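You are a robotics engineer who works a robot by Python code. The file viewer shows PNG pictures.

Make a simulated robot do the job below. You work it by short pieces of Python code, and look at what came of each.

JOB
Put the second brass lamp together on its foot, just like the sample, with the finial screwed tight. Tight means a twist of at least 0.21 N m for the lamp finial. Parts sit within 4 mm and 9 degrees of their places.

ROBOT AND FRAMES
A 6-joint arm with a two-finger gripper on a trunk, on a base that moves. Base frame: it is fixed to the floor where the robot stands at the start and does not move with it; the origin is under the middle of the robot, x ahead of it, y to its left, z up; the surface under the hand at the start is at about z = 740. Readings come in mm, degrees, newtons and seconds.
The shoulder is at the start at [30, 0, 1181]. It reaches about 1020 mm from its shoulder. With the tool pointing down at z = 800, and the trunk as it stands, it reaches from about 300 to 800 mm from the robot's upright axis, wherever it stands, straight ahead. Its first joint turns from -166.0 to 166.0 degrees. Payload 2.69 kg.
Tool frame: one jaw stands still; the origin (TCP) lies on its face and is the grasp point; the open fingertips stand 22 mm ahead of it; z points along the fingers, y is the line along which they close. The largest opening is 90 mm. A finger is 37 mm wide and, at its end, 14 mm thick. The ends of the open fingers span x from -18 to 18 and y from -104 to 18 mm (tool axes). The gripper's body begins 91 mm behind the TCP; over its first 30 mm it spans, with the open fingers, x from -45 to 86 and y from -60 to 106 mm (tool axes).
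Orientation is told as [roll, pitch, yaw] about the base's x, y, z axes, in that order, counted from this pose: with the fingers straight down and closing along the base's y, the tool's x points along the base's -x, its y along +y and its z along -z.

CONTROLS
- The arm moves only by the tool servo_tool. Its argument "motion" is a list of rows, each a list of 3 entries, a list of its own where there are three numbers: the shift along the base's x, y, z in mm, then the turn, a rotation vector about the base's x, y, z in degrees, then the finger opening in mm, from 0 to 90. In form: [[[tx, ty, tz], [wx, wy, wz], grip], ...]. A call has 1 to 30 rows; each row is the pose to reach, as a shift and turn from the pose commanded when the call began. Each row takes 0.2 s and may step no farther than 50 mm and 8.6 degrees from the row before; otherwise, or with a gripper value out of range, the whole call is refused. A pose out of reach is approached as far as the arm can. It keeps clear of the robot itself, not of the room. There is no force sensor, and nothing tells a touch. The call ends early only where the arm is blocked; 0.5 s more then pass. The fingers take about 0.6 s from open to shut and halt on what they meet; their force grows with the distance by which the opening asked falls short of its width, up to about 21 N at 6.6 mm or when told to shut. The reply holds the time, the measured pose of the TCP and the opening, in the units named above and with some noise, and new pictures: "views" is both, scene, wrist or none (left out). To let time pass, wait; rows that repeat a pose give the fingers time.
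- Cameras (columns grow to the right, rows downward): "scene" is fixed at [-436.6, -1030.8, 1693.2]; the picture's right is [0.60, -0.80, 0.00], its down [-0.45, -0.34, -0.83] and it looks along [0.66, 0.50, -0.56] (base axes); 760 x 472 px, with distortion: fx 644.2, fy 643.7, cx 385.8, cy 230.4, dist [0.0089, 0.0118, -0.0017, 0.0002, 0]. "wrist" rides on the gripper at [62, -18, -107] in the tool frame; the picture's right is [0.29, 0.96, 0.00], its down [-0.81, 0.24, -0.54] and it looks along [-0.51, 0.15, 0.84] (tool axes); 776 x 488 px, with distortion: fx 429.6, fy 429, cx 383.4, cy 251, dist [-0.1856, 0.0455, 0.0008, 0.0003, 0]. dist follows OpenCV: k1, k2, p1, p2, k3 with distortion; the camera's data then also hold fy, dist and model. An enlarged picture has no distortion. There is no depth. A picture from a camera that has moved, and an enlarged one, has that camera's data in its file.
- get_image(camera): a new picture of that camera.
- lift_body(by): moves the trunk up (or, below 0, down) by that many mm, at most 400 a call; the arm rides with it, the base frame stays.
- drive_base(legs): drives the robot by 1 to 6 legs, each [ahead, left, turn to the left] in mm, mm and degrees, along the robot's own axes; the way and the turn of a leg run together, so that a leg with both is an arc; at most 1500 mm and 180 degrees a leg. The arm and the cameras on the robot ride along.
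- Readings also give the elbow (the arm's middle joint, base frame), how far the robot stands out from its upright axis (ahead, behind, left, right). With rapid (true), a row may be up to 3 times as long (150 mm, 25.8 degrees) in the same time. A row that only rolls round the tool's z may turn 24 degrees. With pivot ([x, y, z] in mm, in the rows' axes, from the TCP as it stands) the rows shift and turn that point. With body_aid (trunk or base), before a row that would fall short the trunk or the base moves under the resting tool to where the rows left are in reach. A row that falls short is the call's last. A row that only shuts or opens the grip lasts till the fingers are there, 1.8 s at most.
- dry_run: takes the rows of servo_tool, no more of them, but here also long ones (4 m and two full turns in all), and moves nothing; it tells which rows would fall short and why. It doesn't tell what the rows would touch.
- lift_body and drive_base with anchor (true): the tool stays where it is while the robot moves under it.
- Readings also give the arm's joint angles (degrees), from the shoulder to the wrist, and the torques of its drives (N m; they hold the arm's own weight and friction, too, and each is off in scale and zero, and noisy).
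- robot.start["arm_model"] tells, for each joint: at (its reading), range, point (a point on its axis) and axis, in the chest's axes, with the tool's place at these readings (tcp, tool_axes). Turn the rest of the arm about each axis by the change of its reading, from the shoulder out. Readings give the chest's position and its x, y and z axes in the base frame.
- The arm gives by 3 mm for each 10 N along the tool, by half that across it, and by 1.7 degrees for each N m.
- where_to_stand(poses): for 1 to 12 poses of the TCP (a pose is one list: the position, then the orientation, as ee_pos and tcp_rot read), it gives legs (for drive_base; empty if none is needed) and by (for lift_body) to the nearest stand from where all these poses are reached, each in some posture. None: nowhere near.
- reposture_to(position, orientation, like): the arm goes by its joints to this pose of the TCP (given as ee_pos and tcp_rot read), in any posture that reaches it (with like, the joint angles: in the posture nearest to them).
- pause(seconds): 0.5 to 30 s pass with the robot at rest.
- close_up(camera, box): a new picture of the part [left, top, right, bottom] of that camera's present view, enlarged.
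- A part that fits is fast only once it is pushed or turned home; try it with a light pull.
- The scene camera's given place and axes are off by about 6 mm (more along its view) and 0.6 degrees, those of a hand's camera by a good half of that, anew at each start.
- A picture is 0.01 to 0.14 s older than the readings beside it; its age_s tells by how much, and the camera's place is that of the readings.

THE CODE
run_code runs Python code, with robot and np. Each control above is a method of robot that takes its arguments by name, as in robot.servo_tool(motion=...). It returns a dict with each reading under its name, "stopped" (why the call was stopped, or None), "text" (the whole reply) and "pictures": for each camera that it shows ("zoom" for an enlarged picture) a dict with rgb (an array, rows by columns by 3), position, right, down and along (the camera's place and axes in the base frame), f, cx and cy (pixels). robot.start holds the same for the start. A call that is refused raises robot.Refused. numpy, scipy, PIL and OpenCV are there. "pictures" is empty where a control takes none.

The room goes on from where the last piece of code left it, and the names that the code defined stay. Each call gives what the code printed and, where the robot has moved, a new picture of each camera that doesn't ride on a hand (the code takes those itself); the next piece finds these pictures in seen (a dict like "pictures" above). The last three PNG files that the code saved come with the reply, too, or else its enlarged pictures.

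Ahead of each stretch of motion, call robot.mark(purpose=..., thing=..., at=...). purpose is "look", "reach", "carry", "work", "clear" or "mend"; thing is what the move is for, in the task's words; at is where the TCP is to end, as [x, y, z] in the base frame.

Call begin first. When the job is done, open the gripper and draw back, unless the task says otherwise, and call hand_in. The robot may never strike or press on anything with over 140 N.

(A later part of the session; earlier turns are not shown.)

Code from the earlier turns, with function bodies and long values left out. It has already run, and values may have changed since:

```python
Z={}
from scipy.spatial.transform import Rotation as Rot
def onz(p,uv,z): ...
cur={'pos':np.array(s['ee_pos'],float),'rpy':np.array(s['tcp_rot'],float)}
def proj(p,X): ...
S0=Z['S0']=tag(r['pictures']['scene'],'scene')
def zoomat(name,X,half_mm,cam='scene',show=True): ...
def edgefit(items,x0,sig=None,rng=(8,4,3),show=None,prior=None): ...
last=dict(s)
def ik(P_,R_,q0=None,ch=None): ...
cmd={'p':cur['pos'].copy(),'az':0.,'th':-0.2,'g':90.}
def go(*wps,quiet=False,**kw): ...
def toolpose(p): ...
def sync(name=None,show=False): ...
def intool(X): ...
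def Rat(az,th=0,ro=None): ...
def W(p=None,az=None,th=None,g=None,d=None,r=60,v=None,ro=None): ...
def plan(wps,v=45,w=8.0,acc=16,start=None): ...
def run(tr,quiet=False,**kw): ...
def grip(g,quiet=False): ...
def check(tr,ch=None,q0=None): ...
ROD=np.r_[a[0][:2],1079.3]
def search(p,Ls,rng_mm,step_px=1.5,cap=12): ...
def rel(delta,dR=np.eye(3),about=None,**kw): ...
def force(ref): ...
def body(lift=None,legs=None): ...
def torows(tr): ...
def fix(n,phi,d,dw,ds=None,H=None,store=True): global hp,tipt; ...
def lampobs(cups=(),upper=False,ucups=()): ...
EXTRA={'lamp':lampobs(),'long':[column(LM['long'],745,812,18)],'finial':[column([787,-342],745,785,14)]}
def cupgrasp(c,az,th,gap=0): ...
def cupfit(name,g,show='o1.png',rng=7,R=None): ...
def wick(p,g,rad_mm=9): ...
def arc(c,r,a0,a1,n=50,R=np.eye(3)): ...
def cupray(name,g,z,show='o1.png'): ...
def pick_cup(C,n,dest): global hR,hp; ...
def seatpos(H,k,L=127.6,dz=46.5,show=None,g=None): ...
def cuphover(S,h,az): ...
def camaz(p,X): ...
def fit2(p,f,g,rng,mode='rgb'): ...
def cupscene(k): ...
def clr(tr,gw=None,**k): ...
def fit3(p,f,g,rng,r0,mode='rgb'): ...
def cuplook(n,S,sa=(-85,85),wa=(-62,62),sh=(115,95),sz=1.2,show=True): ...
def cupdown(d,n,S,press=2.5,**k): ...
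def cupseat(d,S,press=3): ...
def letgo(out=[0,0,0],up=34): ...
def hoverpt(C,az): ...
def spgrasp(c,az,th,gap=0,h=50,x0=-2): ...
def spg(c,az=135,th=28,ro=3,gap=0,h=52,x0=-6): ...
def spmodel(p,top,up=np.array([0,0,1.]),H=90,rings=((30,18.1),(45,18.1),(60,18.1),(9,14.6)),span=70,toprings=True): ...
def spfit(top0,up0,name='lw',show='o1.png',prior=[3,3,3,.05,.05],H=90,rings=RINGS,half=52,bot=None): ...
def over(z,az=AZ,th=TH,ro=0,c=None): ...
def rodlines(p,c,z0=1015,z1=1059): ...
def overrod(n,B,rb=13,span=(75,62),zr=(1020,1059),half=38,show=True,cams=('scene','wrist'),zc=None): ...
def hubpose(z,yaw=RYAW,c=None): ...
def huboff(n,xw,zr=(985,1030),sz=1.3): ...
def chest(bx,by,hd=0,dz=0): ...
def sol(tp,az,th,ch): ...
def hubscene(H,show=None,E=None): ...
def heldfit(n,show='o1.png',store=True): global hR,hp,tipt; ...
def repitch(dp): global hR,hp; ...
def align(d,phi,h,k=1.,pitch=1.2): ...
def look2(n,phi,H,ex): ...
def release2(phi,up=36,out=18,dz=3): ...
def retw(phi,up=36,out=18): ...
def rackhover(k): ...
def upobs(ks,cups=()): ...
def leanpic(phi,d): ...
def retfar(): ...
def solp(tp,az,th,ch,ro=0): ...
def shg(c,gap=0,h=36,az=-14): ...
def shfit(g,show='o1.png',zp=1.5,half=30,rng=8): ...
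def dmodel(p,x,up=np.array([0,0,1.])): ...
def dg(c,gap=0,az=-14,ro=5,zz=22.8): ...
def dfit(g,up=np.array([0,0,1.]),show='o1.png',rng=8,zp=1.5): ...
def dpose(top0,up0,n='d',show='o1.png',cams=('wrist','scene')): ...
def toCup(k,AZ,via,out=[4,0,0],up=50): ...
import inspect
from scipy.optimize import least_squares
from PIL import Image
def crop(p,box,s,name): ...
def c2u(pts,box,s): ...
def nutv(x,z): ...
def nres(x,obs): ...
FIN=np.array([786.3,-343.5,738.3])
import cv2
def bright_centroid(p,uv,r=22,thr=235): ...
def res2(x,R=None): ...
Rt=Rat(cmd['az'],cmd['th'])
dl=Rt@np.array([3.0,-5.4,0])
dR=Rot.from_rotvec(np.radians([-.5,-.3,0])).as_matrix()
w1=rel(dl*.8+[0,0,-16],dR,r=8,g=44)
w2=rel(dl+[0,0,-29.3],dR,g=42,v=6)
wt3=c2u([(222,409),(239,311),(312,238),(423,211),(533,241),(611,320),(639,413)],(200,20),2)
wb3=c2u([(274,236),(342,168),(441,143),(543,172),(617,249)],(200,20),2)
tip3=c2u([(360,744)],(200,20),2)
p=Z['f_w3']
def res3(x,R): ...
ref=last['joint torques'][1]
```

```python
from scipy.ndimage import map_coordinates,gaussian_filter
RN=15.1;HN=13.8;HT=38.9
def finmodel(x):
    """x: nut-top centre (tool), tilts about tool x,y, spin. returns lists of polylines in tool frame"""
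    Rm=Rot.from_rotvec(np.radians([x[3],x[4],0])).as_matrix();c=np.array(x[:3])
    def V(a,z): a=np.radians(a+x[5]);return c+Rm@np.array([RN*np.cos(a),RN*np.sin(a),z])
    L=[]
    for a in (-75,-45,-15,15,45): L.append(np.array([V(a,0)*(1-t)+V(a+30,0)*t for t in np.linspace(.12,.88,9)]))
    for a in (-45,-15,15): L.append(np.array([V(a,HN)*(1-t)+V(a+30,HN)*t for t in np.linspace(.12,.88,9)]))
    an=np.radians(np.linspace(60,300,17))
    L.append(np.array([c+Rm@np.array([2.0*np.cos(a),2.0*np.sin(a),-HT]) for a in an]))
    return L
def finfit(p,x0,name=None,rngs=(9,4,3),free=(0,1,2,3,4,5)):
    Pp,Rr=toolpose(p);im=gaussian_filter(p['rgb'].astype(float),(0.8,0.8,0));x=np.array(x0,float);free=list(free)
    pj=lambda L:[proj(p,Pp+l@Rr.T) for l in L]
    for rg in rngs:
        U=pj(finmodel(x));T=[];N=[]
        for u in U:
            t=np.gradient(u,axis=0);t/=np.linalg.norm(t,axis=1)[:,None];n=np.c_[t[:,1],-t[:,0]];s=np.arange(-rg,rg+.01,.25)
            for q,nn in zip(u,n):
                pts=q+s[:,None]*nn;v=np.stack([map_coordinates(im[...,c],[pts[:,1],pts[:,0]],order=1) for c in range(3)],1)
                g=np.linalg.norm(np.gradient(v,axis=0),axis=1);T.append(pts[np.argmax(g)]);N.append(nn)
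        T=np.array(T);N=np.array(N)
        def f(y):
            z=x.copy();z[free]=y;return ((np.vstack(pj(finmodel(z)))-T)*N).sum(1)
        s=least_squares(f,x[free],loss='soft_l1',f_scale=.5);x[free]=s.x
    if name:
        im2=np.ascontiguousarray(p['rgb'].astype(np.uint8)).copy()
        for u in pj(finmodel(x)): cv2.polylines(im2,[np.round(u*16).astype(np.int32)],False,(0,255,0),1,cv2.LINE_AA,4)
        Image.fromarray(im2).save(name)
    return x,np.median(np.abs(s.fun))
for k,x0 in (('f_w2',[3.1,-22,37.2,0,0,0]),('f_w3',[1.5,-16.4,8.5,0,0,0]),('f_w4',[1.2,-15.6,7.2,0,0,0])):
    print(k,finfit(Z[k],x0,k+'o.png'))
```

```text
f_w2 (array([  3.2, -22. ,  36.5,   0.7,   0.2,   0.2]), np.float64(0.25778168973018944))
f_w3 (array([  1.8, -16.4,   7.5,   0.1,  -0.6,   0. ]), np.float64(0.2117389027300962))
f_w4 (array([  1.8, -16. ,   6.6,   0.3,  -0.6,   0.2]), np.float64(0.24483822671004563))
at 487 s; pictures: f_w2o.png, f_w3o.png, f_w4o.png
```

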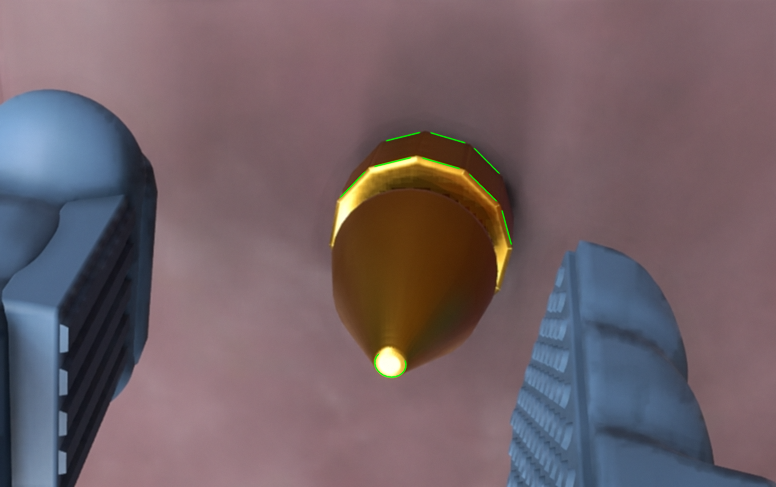

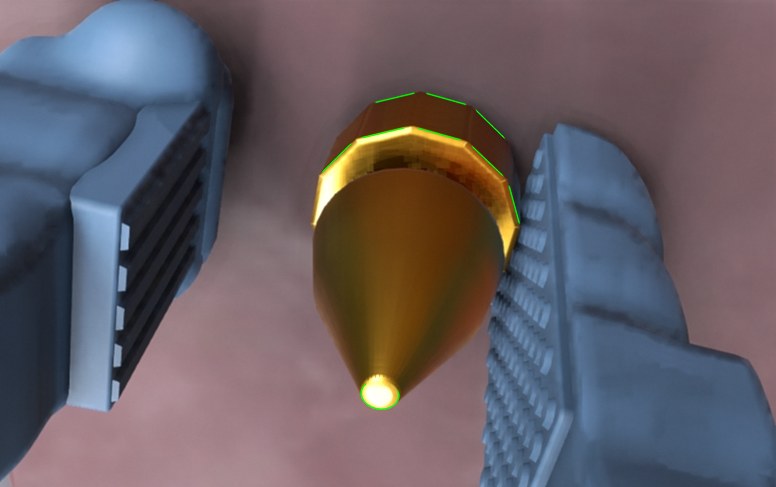

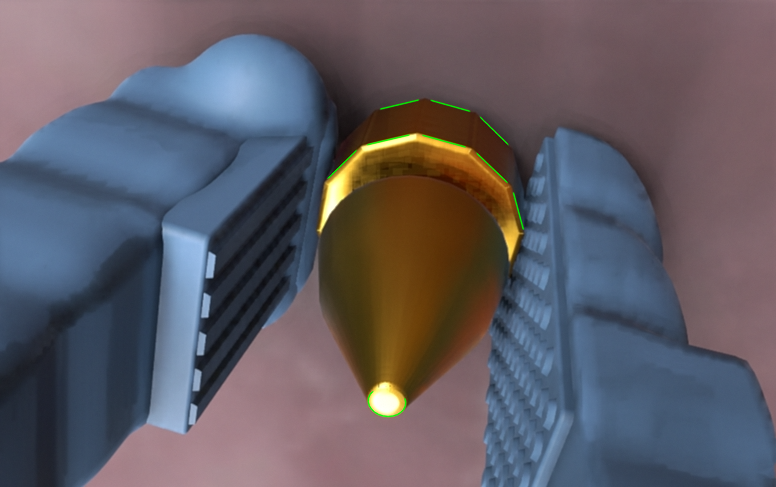

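```python
FH=np.array([1.8,-16.,6.6]);FB=FH+[0,0,HN+2.2]
print(ROD,cmd)
EXTRA.pop('finial',None)
azr=40
top=np.r_[ROD[:2],1079.3]
HV=top+[0.6,1.4,-3.5]+np.array([0,0,48])-Rat(azr,0,0)@FB
wps=[W(d=[0,0,12],v=8,r=0),W(p=[760,-335,1000],r=120),W(p=[725,-385,1150],r=110),W(p=HV+[12,14,12],az=azr,th=0,ro=0,r=20),W(p=HV,v=14)]
tr=plan(wps);Q=clr(tr,gw=30);print(np.round(Q[-1]),HV)
print(np.round(tr[:,:4]))
m=torows(tr);print(robot.dry_run(motion=m)['text'])
print(robot.start['arm_model'])
```

```text
[ 624.  -524.5 1079.3] {'p': array([ 769.1, -337.2,  758.7]), 'az': np.float64(71.30146394604793), 'th': np.float64(-0.3774288126509606), 'g': np.float64(0.0), 'ro': np.float64(-0.4444663641589423)}
rows 17 err 4.9 min [ 11.1  57.8   0.  -19.7  -0.5  64.7 -84.9] max [ 28.6  71.6   0.   44.8  -0.  128.  -67.9] step [ 3.   4.4  0.  14.9  0.1 10.5  4.8]
clearances under 40 mm: {('lamp', 'housing'): (30, 2), ('rod', 'fingers'): (38, 16)}
[ 29.  72.   0. -20.  -0. 128. -69.] [ 615.7 -509.7 1146.4]
[[ 769. -337.  766.   71.]
 [ 769. -337.  774.   71.]
 [ 768. -337.  795.   71.]
 [ 767. -337.  830.   71.]
 [ 765. -336.  873.   71.]
 [ 763. -336.  917.   71.]
 [ 760. -338.  960.   71.]
 [ 755. -343. 1003.   71.]
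 [ 749. -351. 1045.   71.]
 [ 740. -364. 1086.   71.]
 [ 725. -383. 1122.   69.]
 [ 702. -411. 1146.   63.]
 [ 677. -440. 1154.   56.]
 [ 653. -467. 1156.   48.]
 [ 633. -490. 1157.   42.]
 [ 621. -504. 1152.   40.]
 [ 616. -510. 1146.   40.]]
would fall short: row 10, 11, 12, 13 (row 10: the arm would meet the robot's body; short by 25.0 mm and 0.0 degrees; another posture of the arm reaches the last pose; with body_aid the robot looks for a place from which the rows are in reach)
{'at': [-11.76, 23.95, 0.0, 112.27, -0.04, 43.68, 11.78], 'range': [[-164.0, 164.0], [-84.0, 118.0], [0.0, 0.0], [2.0, 147.0], [-164.0, 164.0], [-115.0, 115.0], [-172.0, 172.0]], 'point': [[27.2, -0.5, -172.4], [26.7, -0.6, 0.7], [74.8, 9.5, 112.1], [222.3, 40.2, 355.9], [331.6, 62.9, 297.1], [504.5, 98.9, 113.8], [504.8, 99.0, 43.8]], 'axis': [[0.0028, 0.0005, -1.0], [-0.2039, 0.979, -0.0001], [0.0, 0.0, 0.0], [-0.2039, 0.979, -0.0001], [0.6793, 0.1414, -0.7201], [-0.2043, 0.9789, -0.0006], [0.0045, 0.0004, -1.0]], 'slides': [False, False, False, False, False, False, False], 'tcp': [505.6, 99.0, -124.2], 'tool_axes': [[-1.0, -0.0001, -0.0045], [-0.0001, 1.0, 0.0004], [0.0045, 0.0004, -1.0]]}
at 487 s; pictures: scene
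```

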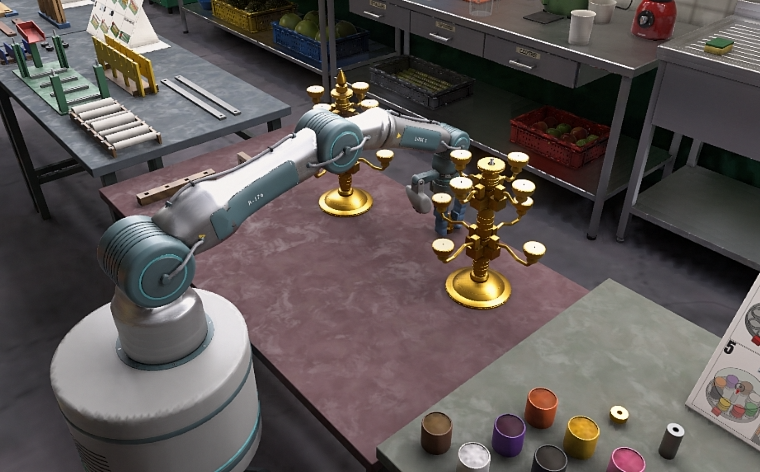

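```python
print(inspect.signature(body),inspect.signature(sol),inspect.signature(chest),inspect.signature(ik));print(last['chest position'],last['joint angles'] if 'joint angles' in last else last.keys())
import dis
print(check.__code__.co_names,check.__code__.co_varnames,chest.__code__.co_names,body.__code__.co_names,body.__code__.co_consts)
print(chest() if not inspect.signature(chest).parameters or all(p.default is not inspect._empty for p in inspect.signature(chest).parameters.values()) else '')
```

```text
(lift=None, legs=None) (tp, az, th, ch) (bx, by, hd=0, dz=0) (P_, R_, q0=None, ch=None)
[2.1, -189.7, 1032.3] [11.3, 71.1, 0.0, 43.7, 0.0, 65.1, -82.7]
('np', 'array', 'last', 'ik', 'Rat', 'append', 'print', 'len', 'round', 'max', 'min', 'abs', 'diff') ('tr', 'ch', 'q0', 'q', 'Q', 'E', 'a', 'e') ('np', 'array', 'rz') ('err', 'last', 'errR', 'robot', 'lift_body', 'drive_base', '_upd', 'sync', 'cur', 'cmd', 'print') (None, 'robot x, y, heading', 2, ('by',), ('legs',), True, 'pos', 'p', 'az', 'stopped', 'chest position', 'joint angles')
at 487 s; pictures: none, as the robot has not moved
```

```python
def strokerows(c,a0,a1,n,piv,g=0,dz=0):
    return np.array([np.r_[c+[0,0,dz*t]-Rat(a0+(a1-a0)*t,0,0)@piv,a0+(a1-a0)*t,0,g,0] for t in np.linspace(0,1,n+1)[1:]])
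print(chest(-2.6,-188.2,0,-150))
for dz in (-150,-50,0,50):
    ch=chest(-2.6,-188.2,0,dz)
    q0=np.array([28,30,0,65,0,85,-160.])
    tr=strokerows(np.r_[ROD[:2],1076],135,-195,33,FB);print(dz);Q=check(tr,ch,q0)
    check(np.array([np.r_[HV,40,0,0,0]]),ch,np.array([28,30,0,65,0,85,-70.]))
```

```text
(array([   0.9, -190.2, 1031. ]), array([[1., 0., 0.],
       [0., 1., 0.],
       [0., 0., 1.]]))
-150
rows 33 err 0.0 min [  27.8   40.2    0.    38.1   -0.1   87.  -155.4] max [ 30.5  48.3   0.   52.9  -0.1  93.7 164.5] step [ 0.2  0.7  0.   1.3  0.   0.6 10.2]
rows 1 err 0.0 min [ 28.4  42.1   0.   42.2  -0.1  95.9 -68.4] max [ 28.4  42.1   0.   42.2  -0.1  95.9 -68.4] step 0
-50
rows 33 err 0.0 min [  27.9   41.6    0.    54.8   -0.1   72.8 -155.3] max [ 30.5  47.5   0.   65.8  -0.1  77.8 164.5] step [ 0.2  0.5  0.   1.   0.   0.4 10.2]
rows 1 err 0.0 min [ 28.4  40.7   0.   60.   -0.1  79.4 -68.4] max [ 28.4  40.7   0.   60.   -0.1  79.4 -68.4] step 0
0
rows 33 err 0.0 min [  27.9   43.6    0.    59.5   -0.1   66.7 -155.3] max [ 30.6  49.1   0.   69.8  -0.1  71.5 164.5] step [ 0.2  0.5  0.   0.9  0.   0.4 10.2]
rows 1 err 0.0 min [ 28.5  41.9   0.   65.5  -0.1  72.7 -68.4] max [ 28.5  41.9   0.   65.5  -0.1  72.7 -68.4] step 0
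50
rows 33 err 0.0 min [  27.9   46.4    0.    62.7   -0.1   61.  -155.3] max [ 30.6  51.6   0.   72.6  -0.1  65.9 164.5] step [ 0.2  0.4  0.   0.9  0.   0.4 10.2]
rows 1 err 0.0 min [ 28.5  44.    0.   69.5  -0.1  66.6 -68.4] max [ 28.5  44.    0.   69.5  -0.1  66.6 -68.4] step 0
at 487 s; pictures: none, as the robot has not moved
```

```python
tr=plan([W(d=[0,0,160])],v=20);clr(tr,gw=30)
robot.mark(purpose='carry',thing='finial',at=(top-Rat(azr,0,0)@FB).tolist())
body(lift=150);print(cmd,last['chest position'])
p=zoomat('f_w5',cur['pos']+Rat(cmd['az'],0,0)@(FH+[0,0,-6]),32,'wrist',show=False);print(finfit(Z['f_w5'],np.r_[FH,0,0,0],'o1.png'))
wps=[W(p=[750,-338,1040],r=100),W(p=[712,-395,1155],r=100),W(p=HV+[12,14,12],az=azr,th=0,ro=0,r=20),W(p=HV,v=14)]
tr=plan(wps);Q=clr(tr,gw=30);print(robot.dry_run(motion=torows(tr))['text'])
```

```text
rows 9 err 0.0 min [ 11.1  62.3   0.   38.1  -0.5  64.9 -82.3] max [ 11.1  70.9   0.   43.9  -0.5  79.1 -82.2] step [0.  1.6 0.  1.6 0.  2.3 0. ]
clearances under 40 mm: {('lamp', 'housing'): (30, 2)}
None [ 770.1 -337.9  913.6] [0.5 0.4 0.2] [-2.6, -188.2, -0.1] [3.2, -192.2, 1183.0] [11.3, 71.1, 0.0, 44.0, 0.0, 64.7, -82.7]
{'p': array([ 769.6, -337.3,  908.3]), 'az': np.float64(71.29812559032129), 'th': np.float64(-0.3774288126509606), 'g': np.float64(0.0), 'ro': np.float64(-0.4444663641589423)} [3.2, -192.2, 1183.0]
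(array([  0.2, -16.2,  10.3,   0.5,   1.6,   1. ]), np.float64(1.297389202479327))
rows 13 err 0.0 min [ 11.   41.2   0.   45.   -0.5  64.1 -85.1] max [ 28.4  70.4   0.   66.6  -0.   77.3 -67.7] step [2.9 4.  0.  3.4 0.1 2.9 5. ]
clearances under 40 mm: {('rod', 'fingers'): (38, 12)}
every row is in reach
at 489 s; pictures: scene, o1.png
```

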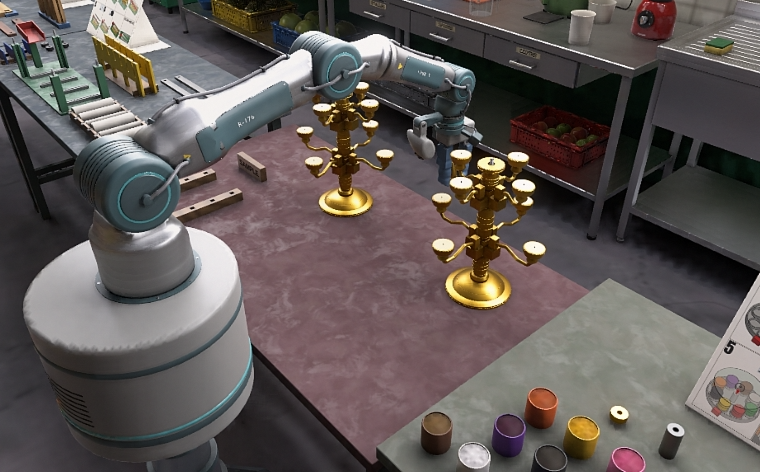

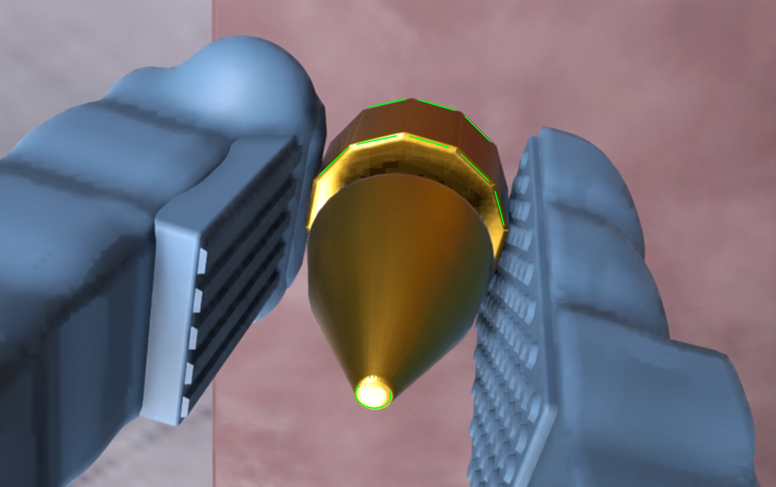

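```python
def finfit(p,x0,name=None,rngs=(9,4,3),free=(0,1,2,3,4,5)):
    Pp,Rr=toolpose(p);im=gaussian_filter(p['rgb'].astype(float),(0.8,0.8,0));x=np.array(x0,float);free=list(free)
    pj=lambda L:[proj(p,Pp+l@Rr.T) for l in L]
    for rg in rngs:
        U=pj(finmodel(x));T=[];N=[];cc=proj(p,(Pp+Rr@x[:3])[None])[0]
        for i,u in enumerate(U):
            t=np.gradient(u,axis=0);t/=np.linalg.norm(t,axis=1)[:,None];n=np.c_[t[:,1],-t[:,0]];s=np.arange(-rg,rg+.01,.25)
            c0=cc if i<8 else u.mean(0)
            for q,nn in zip(u,n):
                if nn@(q-c0)<0: nn=-nn
                pts=q+s[:,None]*nn;v=np.stack([map_coordinates(im[...,c],[pts[:,1],pts[:,0]],order=1) for c in range(3)],1)
                G=np.gradient(v,axis=0);g=np.linalg.norm(G,axis=1) if 5<=i<8 else -(G[:,0]+G[:,1])
                T.append(pts[np.argmax(g)]);N.append(nn)
        T=np.array(T);N=np.array(N)
        def f(y):
            z=x.copy();z[free]=y;return ((np.vstack(pj(finmodel(z)))-T)*N).sum(1)
        s=least_squares(f,x[free],loss='soft_l1',f_scale=.5);x[free]=s.x
    if name:
        im2=np.ascontiguousarray(p['rgb'].astype(np.uint8)).copy()
        for u in pj(finmodel(x)): cv2.polylines(im2,[np.round(u*16).astype(np.int32)],False,(0,255,0),1,cv2.LINE_AA,4)
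        Image.fromarray(im2).save(name)
    return x,np.median(np.abs(s.fun))
for k in ('f_w4','f_w5'): print(finfit(Z[k],np.r_[FH,0,0,0]))
run(tr);sync('fw1',False)
zoomat('h_s',top+[0,0,28],55);zoomat('h_w',top+[0,0,20],45,'wrist')
```

```text
(array([  1.9, -16. ,   6.6,   0.4,  -0.6,   0.3]), np.float64(0.24824186671649673))
(array([  0.1, -16.2,  10.4,   0.7,   1.8,   0.7]), np.float64(1.2235409521808491))
t 492.3 pos [ 614.2 -513.  1150. ] err [-1.5 -3.2  3.6] [0.24, 0.02, 0.12] g 28.4 q [28.9, 41.0, 0.0, 66.2, 0.3, 72.7, -69.0] tq [-1.03, -28.77, 0.96, -8.97, -0.1, -0.07, 0.11]
at 492 s; pictures: scene, h_s.png, h_w.png
```

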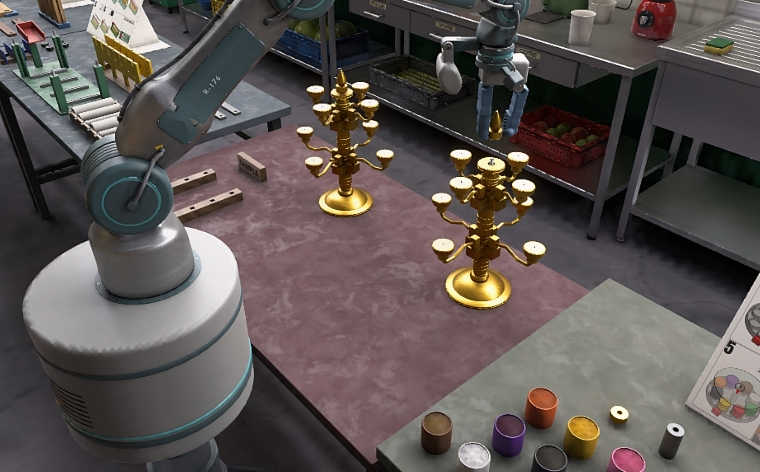

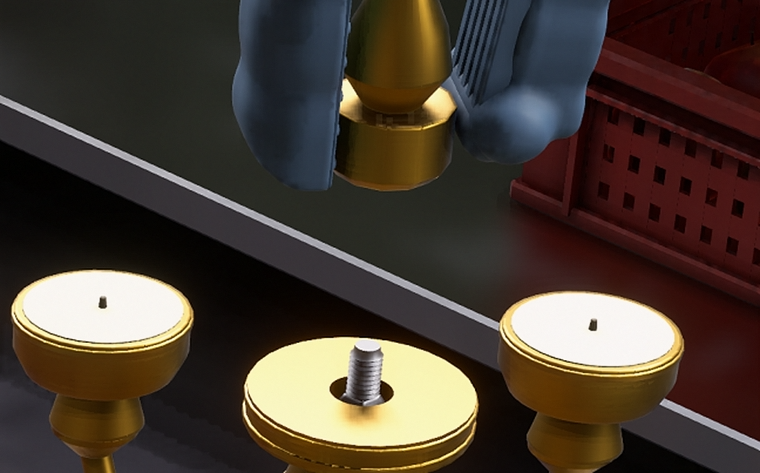

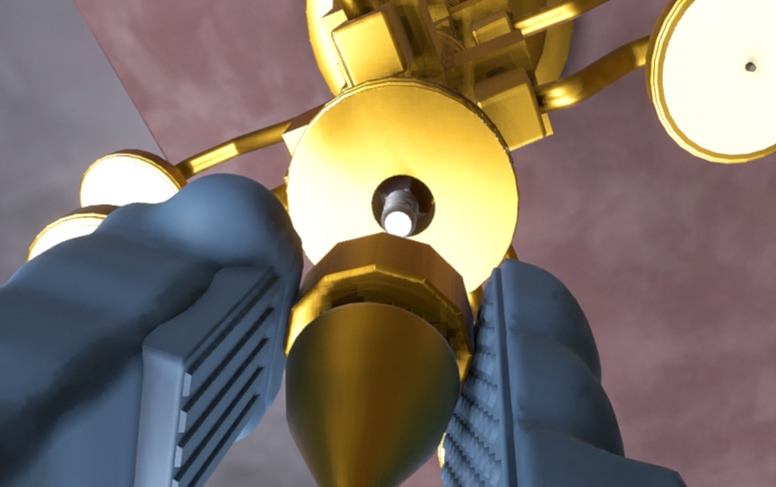

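```python
Rt=Rat(cmd['az'],0,0)
zoomat('h_w2',top+[0,0,-5],30,'wrist');zoomat('h_w3',cur['pos']+Rt@(FH+[0,0,-6]),32,'wrist',show=False)
print(finfit(Z['h_w3'],np.r_[FH,0,0,0],'o1.png',rngs=(4,3,2)))
zoomat('h_s2',top+[0,0,26],42)
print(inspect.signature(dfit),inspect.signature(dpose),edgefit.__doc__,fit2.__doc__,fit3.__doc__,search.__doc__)
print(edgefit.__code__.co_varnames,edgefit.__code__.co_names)
```

```text
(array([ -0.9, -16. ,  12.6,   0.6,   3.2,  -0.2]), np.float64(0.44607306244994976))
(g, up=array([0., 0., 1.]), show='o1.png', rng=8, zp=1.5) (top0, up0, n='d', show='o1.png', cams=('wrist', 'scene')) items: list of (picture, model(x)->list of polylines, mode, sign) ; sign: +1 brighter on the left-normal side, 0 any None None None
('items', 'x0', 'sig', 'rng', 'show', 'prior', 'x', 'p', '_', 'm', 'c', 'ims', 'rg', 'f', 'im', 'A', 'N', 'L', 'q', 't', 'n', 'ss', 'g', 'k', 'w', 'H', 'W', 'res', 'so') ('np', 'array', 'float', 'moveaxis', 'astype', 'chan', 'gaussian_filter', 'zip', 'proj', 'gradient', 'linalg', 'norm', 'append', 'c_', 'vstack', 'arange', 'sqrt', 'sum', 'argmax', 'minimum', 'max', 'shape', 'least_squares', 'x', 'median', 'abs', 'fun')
at 492 s; pictures: h_w2.png, o1.png, h_s2.png
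```

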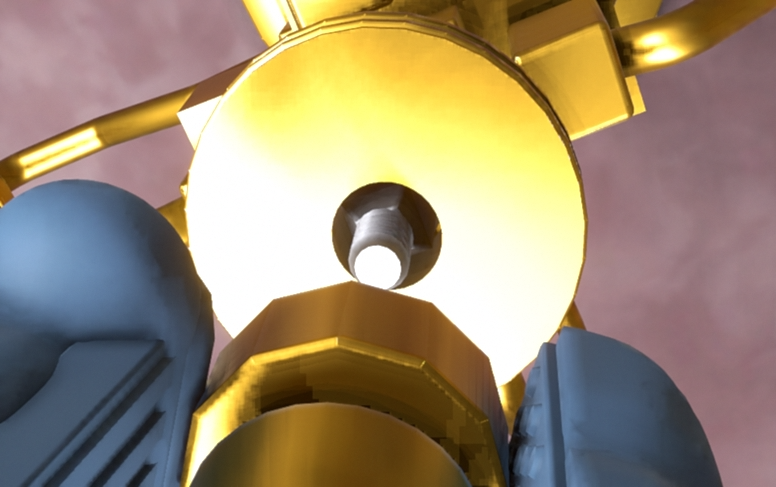

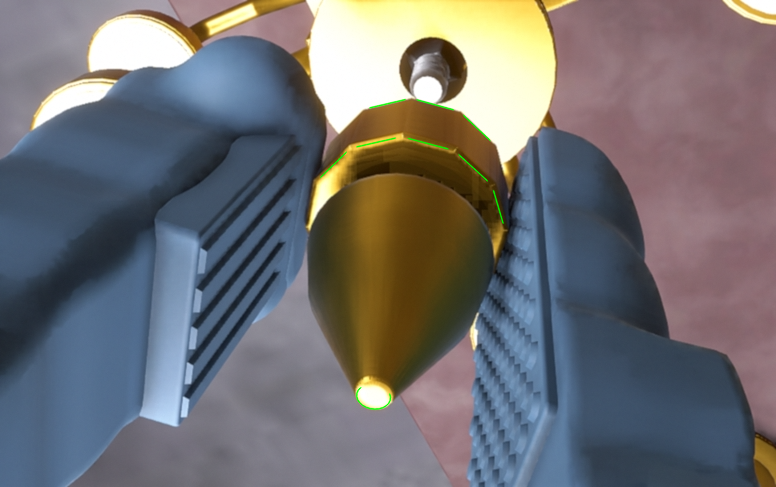

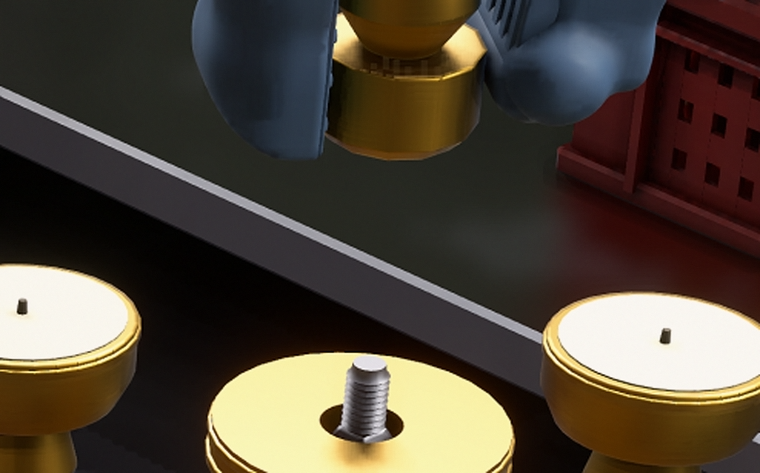

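```python
def efit(p,model,x0,sign=0,rngs=(6,3,2),name=None,chs=(0,1,2),prior=None,cen=None):
    """model(x)->list of base-frame polylines; sign -1: darker outward (from cen or centroid)"""
    im=gaussian_filter(p['rgb'].astype(float),(0.8,0.8,0));x=np.array(x0,float)
    pj=lambda L:[proj(p,l) for l in L]
    for rg in rngs:
        U=pj(model(x));T=[];N=[]
        for i,u in enumerate(U):
            sg=sign[i] if hasattr(sign,'__len__') else sign
            t=np.gradient(u,axis=0);t/=np.linalg.norm(t,axis=1)[:,None];n=np.c_[t[:,1],-t[:,0]];s=np.arange(-rg,rg+.01,.25)
            c0=u.mean(0) if cen is None else proj(p,np.array([cen]))[0]
            for q,nn in zip(u,n):
                if nn@(q-c0)<0: nn=-nn
                pts=q+s[:,None]*nn;v=np.stack([map_coordinates(im[...,c],[pts[:,1],pts[:,0]],order=1) for c in chs],1)
                G=np.gradient(v,axis=0);g=np.linalg.norm(G,axis=1) if sg==0 else sg*G.sum(1)
                T.append(pts[np.argmax(g)]);N.append(nn)
        T=np.array(T);N=np.array(N)
        f=lambda y:np.r_[((np.vstack(pj(model(y)))-T)*N).sum(1),prior(y) if prior else []]
        s=least_squares(f,x,loss='soft_l1',f_scale=.5);x=s.x
    if name:
        im2=np.ascontiguousarray(p['rgb'].astype(np.uint8)).copy()
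        for u in pj(model(x)): cv2.polylines(im2,[np.round(u*16).astype(np.int32)],False,(0,255,0),1,cv2.LINE_AA,4)
        Image.fromarray(im2).save(name)
    return x,round(float(np.median(np.abs(s.fun))),2)
def A_(c,r,a0=0,a1=350,n=36):
    a=np.radians(np.linspace(a0,a1,n));return np.c_[c[0]+r*np.cos(a),c[1]+r*np.sin(a),np.full(n,c[2])]
def inhand(p,x0,name=None):
    Pp,Rr=toolpose(p)
    m=lambda y:[Pp+l@Rr.T for l in finmodel([y[0],y[1],x0[2],y[2],y[3],y[4]])[5:]]
    y,r=efit(p,m,[x0[0],x0[1],x0[3],x0[4],x0[5]],sign=[0,0,0,-1],name=name);return np.r_[y[:2],x0[2],y[2:]],r
for k in ('f_w4','f_w5','h_w3'): print(k,inhand(Z[k],np.r_[FH,0,0,0]))
p=Z['h_w2'];Pp,Rr=toolpose(p)
g=onz(p,(378,266),1079.3);sw,r=efit(p,lambda y:[A_([y[0],y[1],1079.3],y[2],140,330,20)],[g[0],g[1],3],-1);print('stud wrist',sw,r)
g=onz(p,(387,236),1067.9);hw,r=efit(p,lambda y:[A_([y[0],y[1],1067.9],y[2],90,350,30)],[g[0],g[1],7.5],0,name='o1.png');print('hole wrist',hw,r)
p=Z['h_s2']
g=onz(p,(368,363),1079.3);ss,r=efit(p,lambda y:[A_([y[0],y[1],1079.3],y[2])],[g[0],g[1],3],0,rngs=(3,2));print('stud scene',ss,r)
g=onz(p,(361,424),1067.9);hs,r=efit(p,lambda y:[A_([y[0],y[1],1067.9],y[2],70,150,12),A_([y[0],y[1],1067.9],y[2],250,330,12)],[g[0],g[1],7.5],0,rngs=(4,2));print('hole scene',hs,r)
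def nutb(c,spin,angs):
    V=lambda a:np.array([c[0]+RN*np.cos(np.radians(a+spin)),c[1]+RN*np.sin(np.radians(a+spin)),c[2]])
    return [np.array([V(a)*(1-t)+V(a+30)*t for t in np.linspace(.1,.9,9)]) for a in angs]
nb=Pp+Rr@(FH+[0,0,HN]);print('nut bottom by wrist',nb)
y,r=efit(p,lambda y:nutb([y[0],y[1],nb[2]],y[2],(165,195,225,255)),[nb[0],nb[1],40],0,rngs=(14,6,3),name='o2.png',prior=lambda y:[(y[2]-40)*.5]);print('nut scene',y,r)
```

```text
f_w4 (array([  1.8, -16. ,   6.6,   0.4,  -0.6,  -0.1]), 0.18)
f_w5 (array([  1.9, -16. ,   6.6,   0.3,  -0.5,  -0.2]), 0.2)
h_w3 (array([  1.9, -16. ,   6.6,   0.3,  -0.6,   0.4]), 0.12)
stud wrist [ 625.6 -526.     3. ] 0.04
hole wrist [ 625.1 -526.1    7.5] 0.19
stud scene [ 624.1 -524.6    3. ] 0.7
hole scene [ 622.4 -525.1    7.5] 0.12
nut bottom by wrist [ 623.1 -526.3 1129.6]
nut scene [ 619.9 -525.7   44.3] 2.16
at 492 s; pictures: o1.png, o2.png
```

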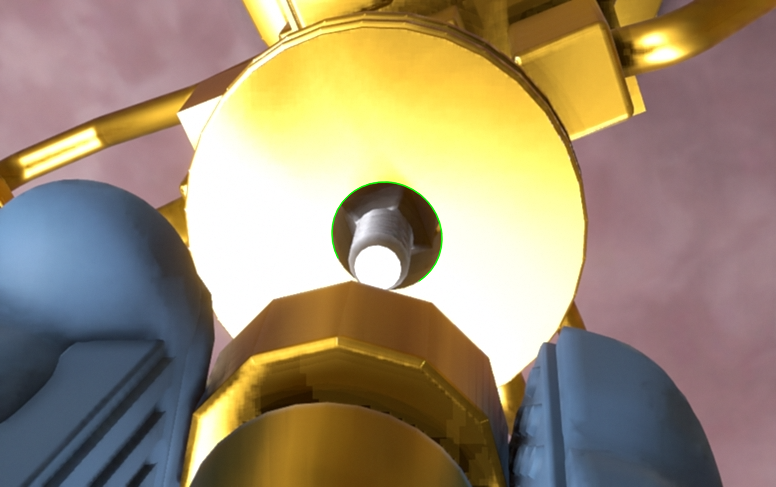

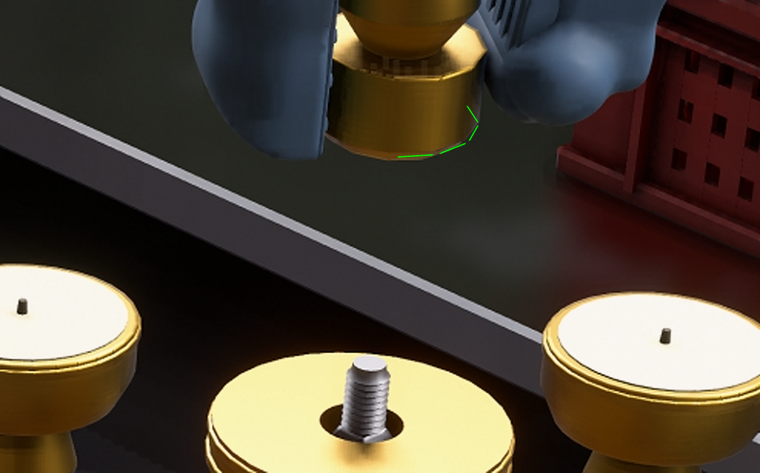

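```python
def nutscene(p,nb,az,name='o2.png',rngs=(16,6,3)):
    # lower edges that face the camera
    k0=[a for a in np.arange(15,375,30) if 140<=(a+az)%360<=250]
    y,r=efit(p,lambda y:nutb([y[0],y[1],nb[2]],y[2],k0),[nb[0],nb[1],az],-1,rngs=rngs,name=name,prior=lambda y:[(y[2]-az)*2],cen=nb+[0,0,5],chs=(0,))
    return np.r_[y[:2],nb[2]],y[2],r
ns,sp,r=nutscene(Z['h_s2'],nb+[1,1,0],40);print(ns,sp,r)
CS=np.array(S0['position'])
def solveD(nw,sw_,cw,ns,ss_):
    """nw: nut (wrist frame, known), sw_: point on the wrist ray to the target; ns: point on the scene ray to nut; ss_: target in scene frame"""
    uw=(sw_-cw)/np.linalg.norm(sw_-cw);us=(ns-CS)/np.linalg.norm(ns-CS)
    # D = nw-(sw_+a uw) = ns+b us-ss_
    A=np.c_[uw,us];b=(nw-sw_)-(ns-ss_);x=np.linalg.lstsq(A,b,rcond=None)[0]
    return nw-sw_-x[0]*uw,ns+x[1]*us-ss_
cw=np.array(Z['h_w2']['position'])
print('stud',solveD(nb,np.r_[sw[:2],1079.3],cw,ns,np.r_[ss[:2],1079.3]))
print('hole',solveD(nb,np.r_[hw[:2],1067.9],cw,ns,np.r_[hs[:2],1067.9]))
print('hole-stud',solveD(np.r_[hw[:2],1067.9],np.r_[sw[:2],1079.3],cw,np.r_[hs[:2],1067.9],np.r_[ss[:2],1079.3]))
```

```text
[ 619.3 -526.2 1129.6] 40.00195878212409 1.58
stud (array([-2.1,  0.1, 48.7]), array([-1.9, -0.2, 48.7]))
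hole (array([-1.8, -0. , 60.9]), array([-1.6, -0.3, 60.8]))
hole-stud (array([ -0.3,   0.1, -12.2]), array([ -0.3,   0.1, -12.2]))
at 492 s; pictures: o2.png
```

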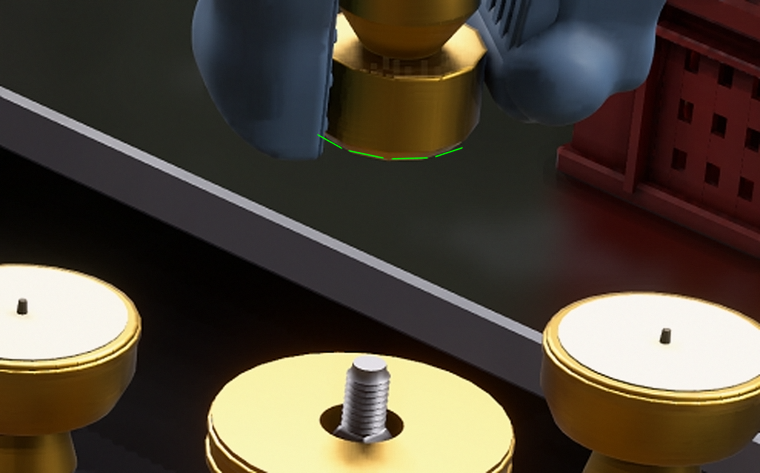

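```python
zoomat('h_s3',nb+[0,0,6],20,show=False);crop(Z['h_s3'],(130,40,630,440),2,'c1.png')
```

```text
at 492 s; pictures: c1.png
```

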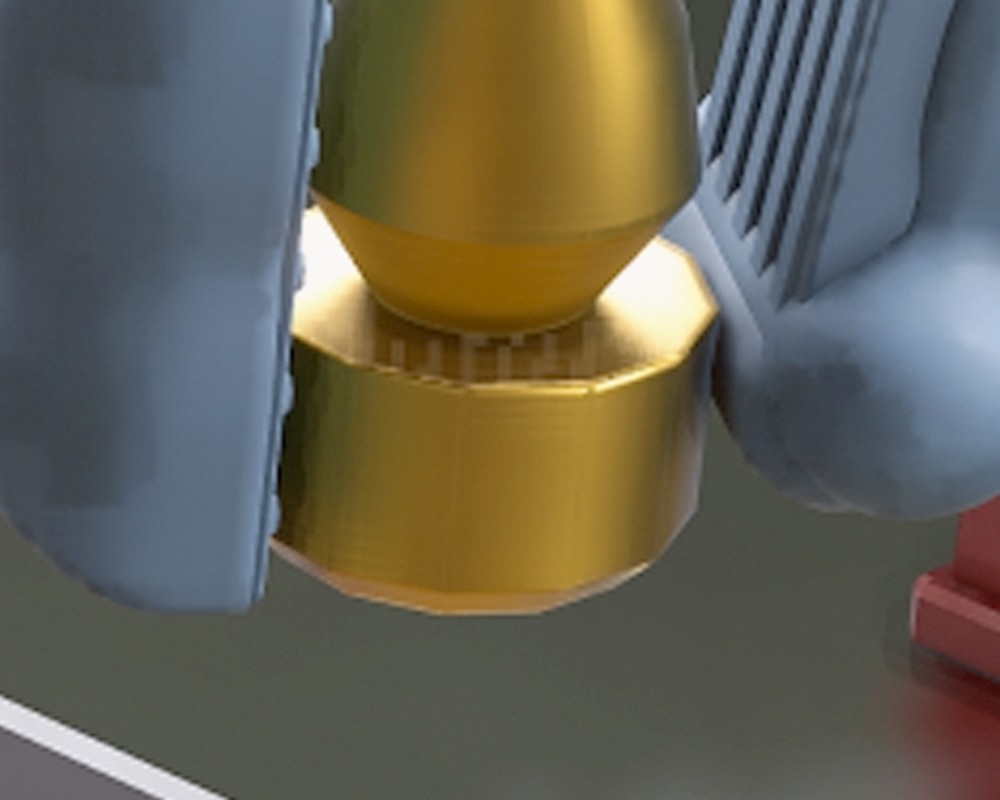

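```python
p=Z['h_s3']
tp_=c2u([(718,310),(683,362),(592,394),(470,393),(358,372),(292,332)],(130,40),2);ta=[295,265,235,205,175,145]
pb_=c2u([(697,505),(655,558)],(130,40),2);pa=[295,265]
cb_=c2u([(540,611),(430,613),(328,585)],(130,40),2);ca=[235,205,175]
def rr(x):
    V=lambda an,R,z:np.array([[x[0]+R*np.cos(np.radians(a+x[2])),x[1]+R*np.sin(np.radians(a+x[2])),z] for a in an])
    zt=nb[2]+HN
    return np.r_[(proj(p,V(ta,x[3],zt))-tp_).ravel(),(proj(p,V(pa,x[3],zt-x[4]))-pb_).ravel(),(proj(p,V(ca,x[5],zt-x[6]))-cb_).ravel()]
s=least_squares(rr,[620,-526,0,15,14,13,16]);print(s.x,np.round(s.fun,1))
ns=np.r_[s.x[:2],nb[2]]
print('stud',solveD(nb,np.r_[sw[:2],1079.3],cw,ns,np.r_[ss[:2],1079.3]))
```

```text
[ 621.  -525.9   -2.2   14.3   13.1   13.5   15.6] [-0.4  4.8 -3.2  1.4 -3.7 -1.1 -1.8 -0.2 -1.7 -2.3 -6.4 -4.5 -0.9  1.7 -0.2 -1.9  6.9  0.4  6.5 -0.1  5.   1.8]
stud (array([-2.4, -0.2, 49.8]), array([-2.1, -0.8, 49.7]))
at 492 s; pictures: none, as the robot has not moved
```

```python
def rr(x):
    V=lambda an,R,z:np.array([[x[0]+R*np.cos(np.radians(a+x[2])),x[1]+R*np.sin(np.radians(a+x[2])),z] for a in an])
    zt=nb[2]+HN
    return np.r_[(proj(p,V(ta[:4],RN,zt))-tp_[:4]).ravel(),(proj(p,V(pa,RN,zt-x[3]))-pb_).ravel()]
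s=least_squares(rr,[620,-526,0,14]);print(s.x,np.round(s.fun,1))
ns=np.r_[s.x[:2],nb[2]]
print('stud',solveD(nb,np.r_[sw[:2],1079.3],cw,ns,np.r_[ss[:2],1079.3]))
im2=np.ascontiguousarray(p['rgb'].astype(np.uint8)).copy()
for z,R in ((nb[2]+HN,RN),(nb[2],RN),(nb[2]-2.2,13)):
    u=proj(p,A_([ns[0],ns[1],z],R,55+s.x[2],415+s.x[2],13 if R==RN else 60));cv2.polylines(im2,[np.round(u*16).astype(np.int32)],False,(0,255,0),1,cv2.LINE_AA,4)
crop(dict(rgb=im2),(130,40,630,440),2,'c1.png')
```

```text
[ 621.  -525.     1.3   13.6] [ 0.1  0.5 -0.2 -0.9 -0.5 -1.3 -1.   1.4 -0.9  0.9  2.4 -0.7]
stud (array([-2.4, -0.2, 49.9]), array([-2.4, -0.1, 49.9]))
at 492 s; pictures: c1.png
```

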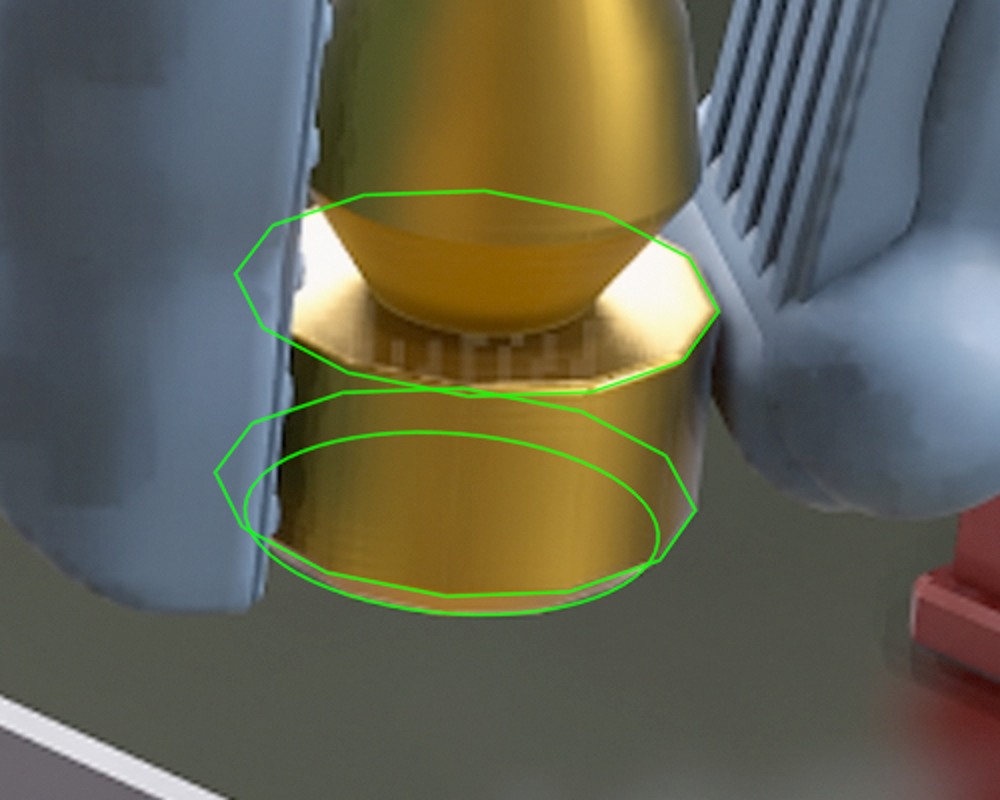

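```python
p=Z['h_w2'];Pp,Rr=toolpose(p)
def discw(p,g,az,name='o1.png',R=None,rngs=(8,4,2),span=(-75,75),z=1067.9):
    a=az+180
    if R is None: m=lambda y:[A_([y[0],y[1],z],y[2],a+span[0],a+span[1],50)];x0=[g[0],g[1],26.5]
    else: m=lambda y:[A_([y[0],y[1],z],R,a+span[0],a+span[1],50)];x0=[g[0],g[1]]
    return efit(p,m,x0,-1,rngs=rngs,name=name,cen=np.r_[g[:2],z],chs=(0,1))
print(np.linalg.norm(onz(p,(587,235),1067.9)[:2]-hw[:2]),np.linalg.norm(onz(p,(380,27),1067.9)[:2]-hw[:2]))
dw,r=discw(p,hw,40,span=(-110,110),rngs=(6,3,2));print(dw,r,dw[:2]-sw[:2])
robot.mark(purpose='carry',thing='finial',at=(cur['pos']+[2.4,0.2,-44]).tolist())
go(W(d=[2.4,0.15,-22],r=10),W(d=[0,0,-21.5],v=8),v=14);sync()
zoomat('h_w4',top+[0,0,0],42,'wrist');zoomat('h_s4',top+[0,0,5],24)
```

```text
27.232865309010823 26.80882685956485
[ 625.3 -526.1   27. ] 0.55 [-0.3 -0.1]
t 493.8 pos [ 618.9 -511.4 1106.5] err [ 0.8 -1.8  3.6] [0.2, 0.05, 0.05] g 28.4 q [28.5, 43.3, 0.0, 68.9, 0.3, 67.8, -68.7] tq [-0.48, -29.37, 0.93, -8.72, -0.17, -0.01, 0.09]
at 494 s; pictures: scene, o1.png, h_w4.png, h_s4.png
```

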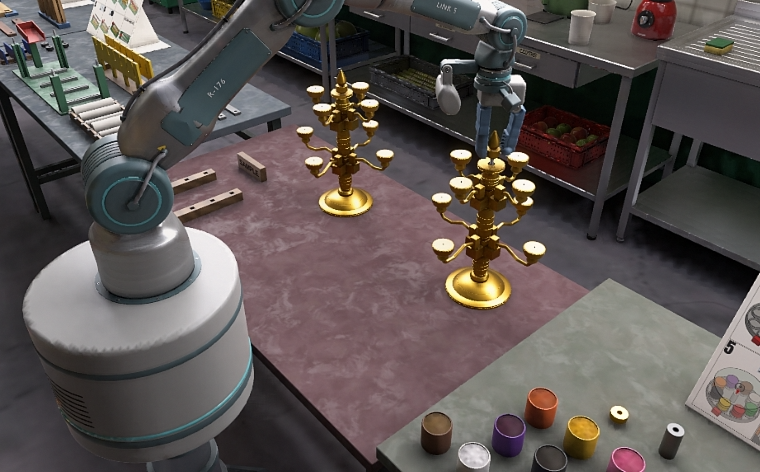

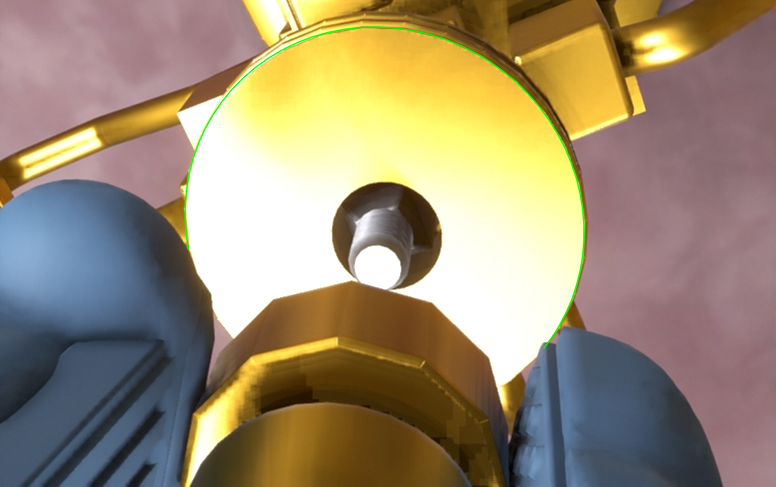

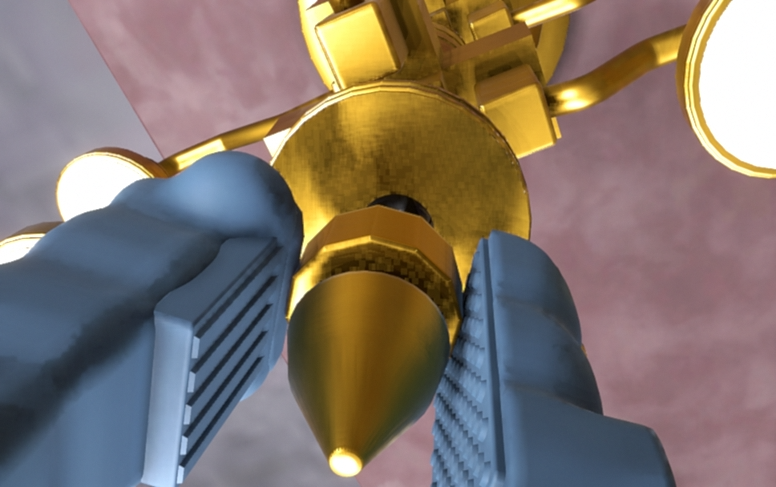

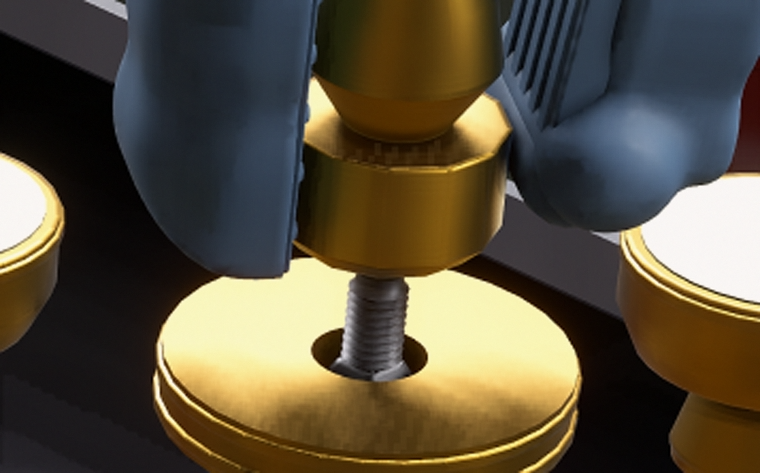

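```python
def patch(p,X,u,v):
    d=(X-np.array(p['position']));d/=np.linalg.norm(d);r=np.cross(d,[0,0,1]);r/=np.linalg.norm(r);up=np.cross(r,d)
    U,V=np.meshgrid(u,v);P=X+U[...,None]*r+V[...,None]*up;q=proj(p,P.reshape(-1,3));im=p['rgb'].astype(float)
    return np.stack([map_coordinates(im[...,c],[q[:,1],q[:,0]],order=1,mode='nearest') for c in range(3)],1).reshape(len(v),len(u),3).astype(np.float32),r,up
def track(pA,XA,pB,XB,ur=(-20,18),vr=(-4,20),m=5,st=.1):
    T,_,_=patch(pA,XA,np.arange(ur[0],ur[1],st),np.arange(vr[0],vr[1],st))
    I,r,up=patch(pB,XB,np.arange(ur[0]-m,ur[1]+m,st),np.arange(vr[0]-m,vr[1]+m,st))
    hp=lambda a:cv2.GaussianBlur(a,(0,0),2)-cv2.GaussianBlur(a,(0,0),12)
    R=cv2.matchTemplate(hp(I),hp(T),cv2.TM_CCOEFF_NORMED);j,i=np.unravel_index(R.argmax(),R.shape)
    return XB+(i*st-m)*r+(j*st-m)*up,round(float(R.max()),2)
NS0=ns.copy()
p=Z['h_w4'];Pp,Rr=toolpose(p);nb4=Pp+Rr@(FH+[0,0,HN]);print(nb4,inhand(p,np.r_[FH,0,0,0]))
ns4,sc=track(Z['h_s3'],NS0,Z['h_s4'],NS0+[2.4,0.15,-43.5],vr=(-2,14));print(ns4,sc)
crop(p,(250,60,550,280),4,'c1.png');crop(Z['h_w2'],(160,0,610,330),3,'c2.png')
```

```text
[ 627.8 -524.7 1086. ] (array([  2. , -16.1,   6.6,   0.4,  -0.4,   1.4]), 0.29)
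[ 623.7 -524.3 1087. ] 0.84
at 494 s; pictures: c1.png, c2.png
```

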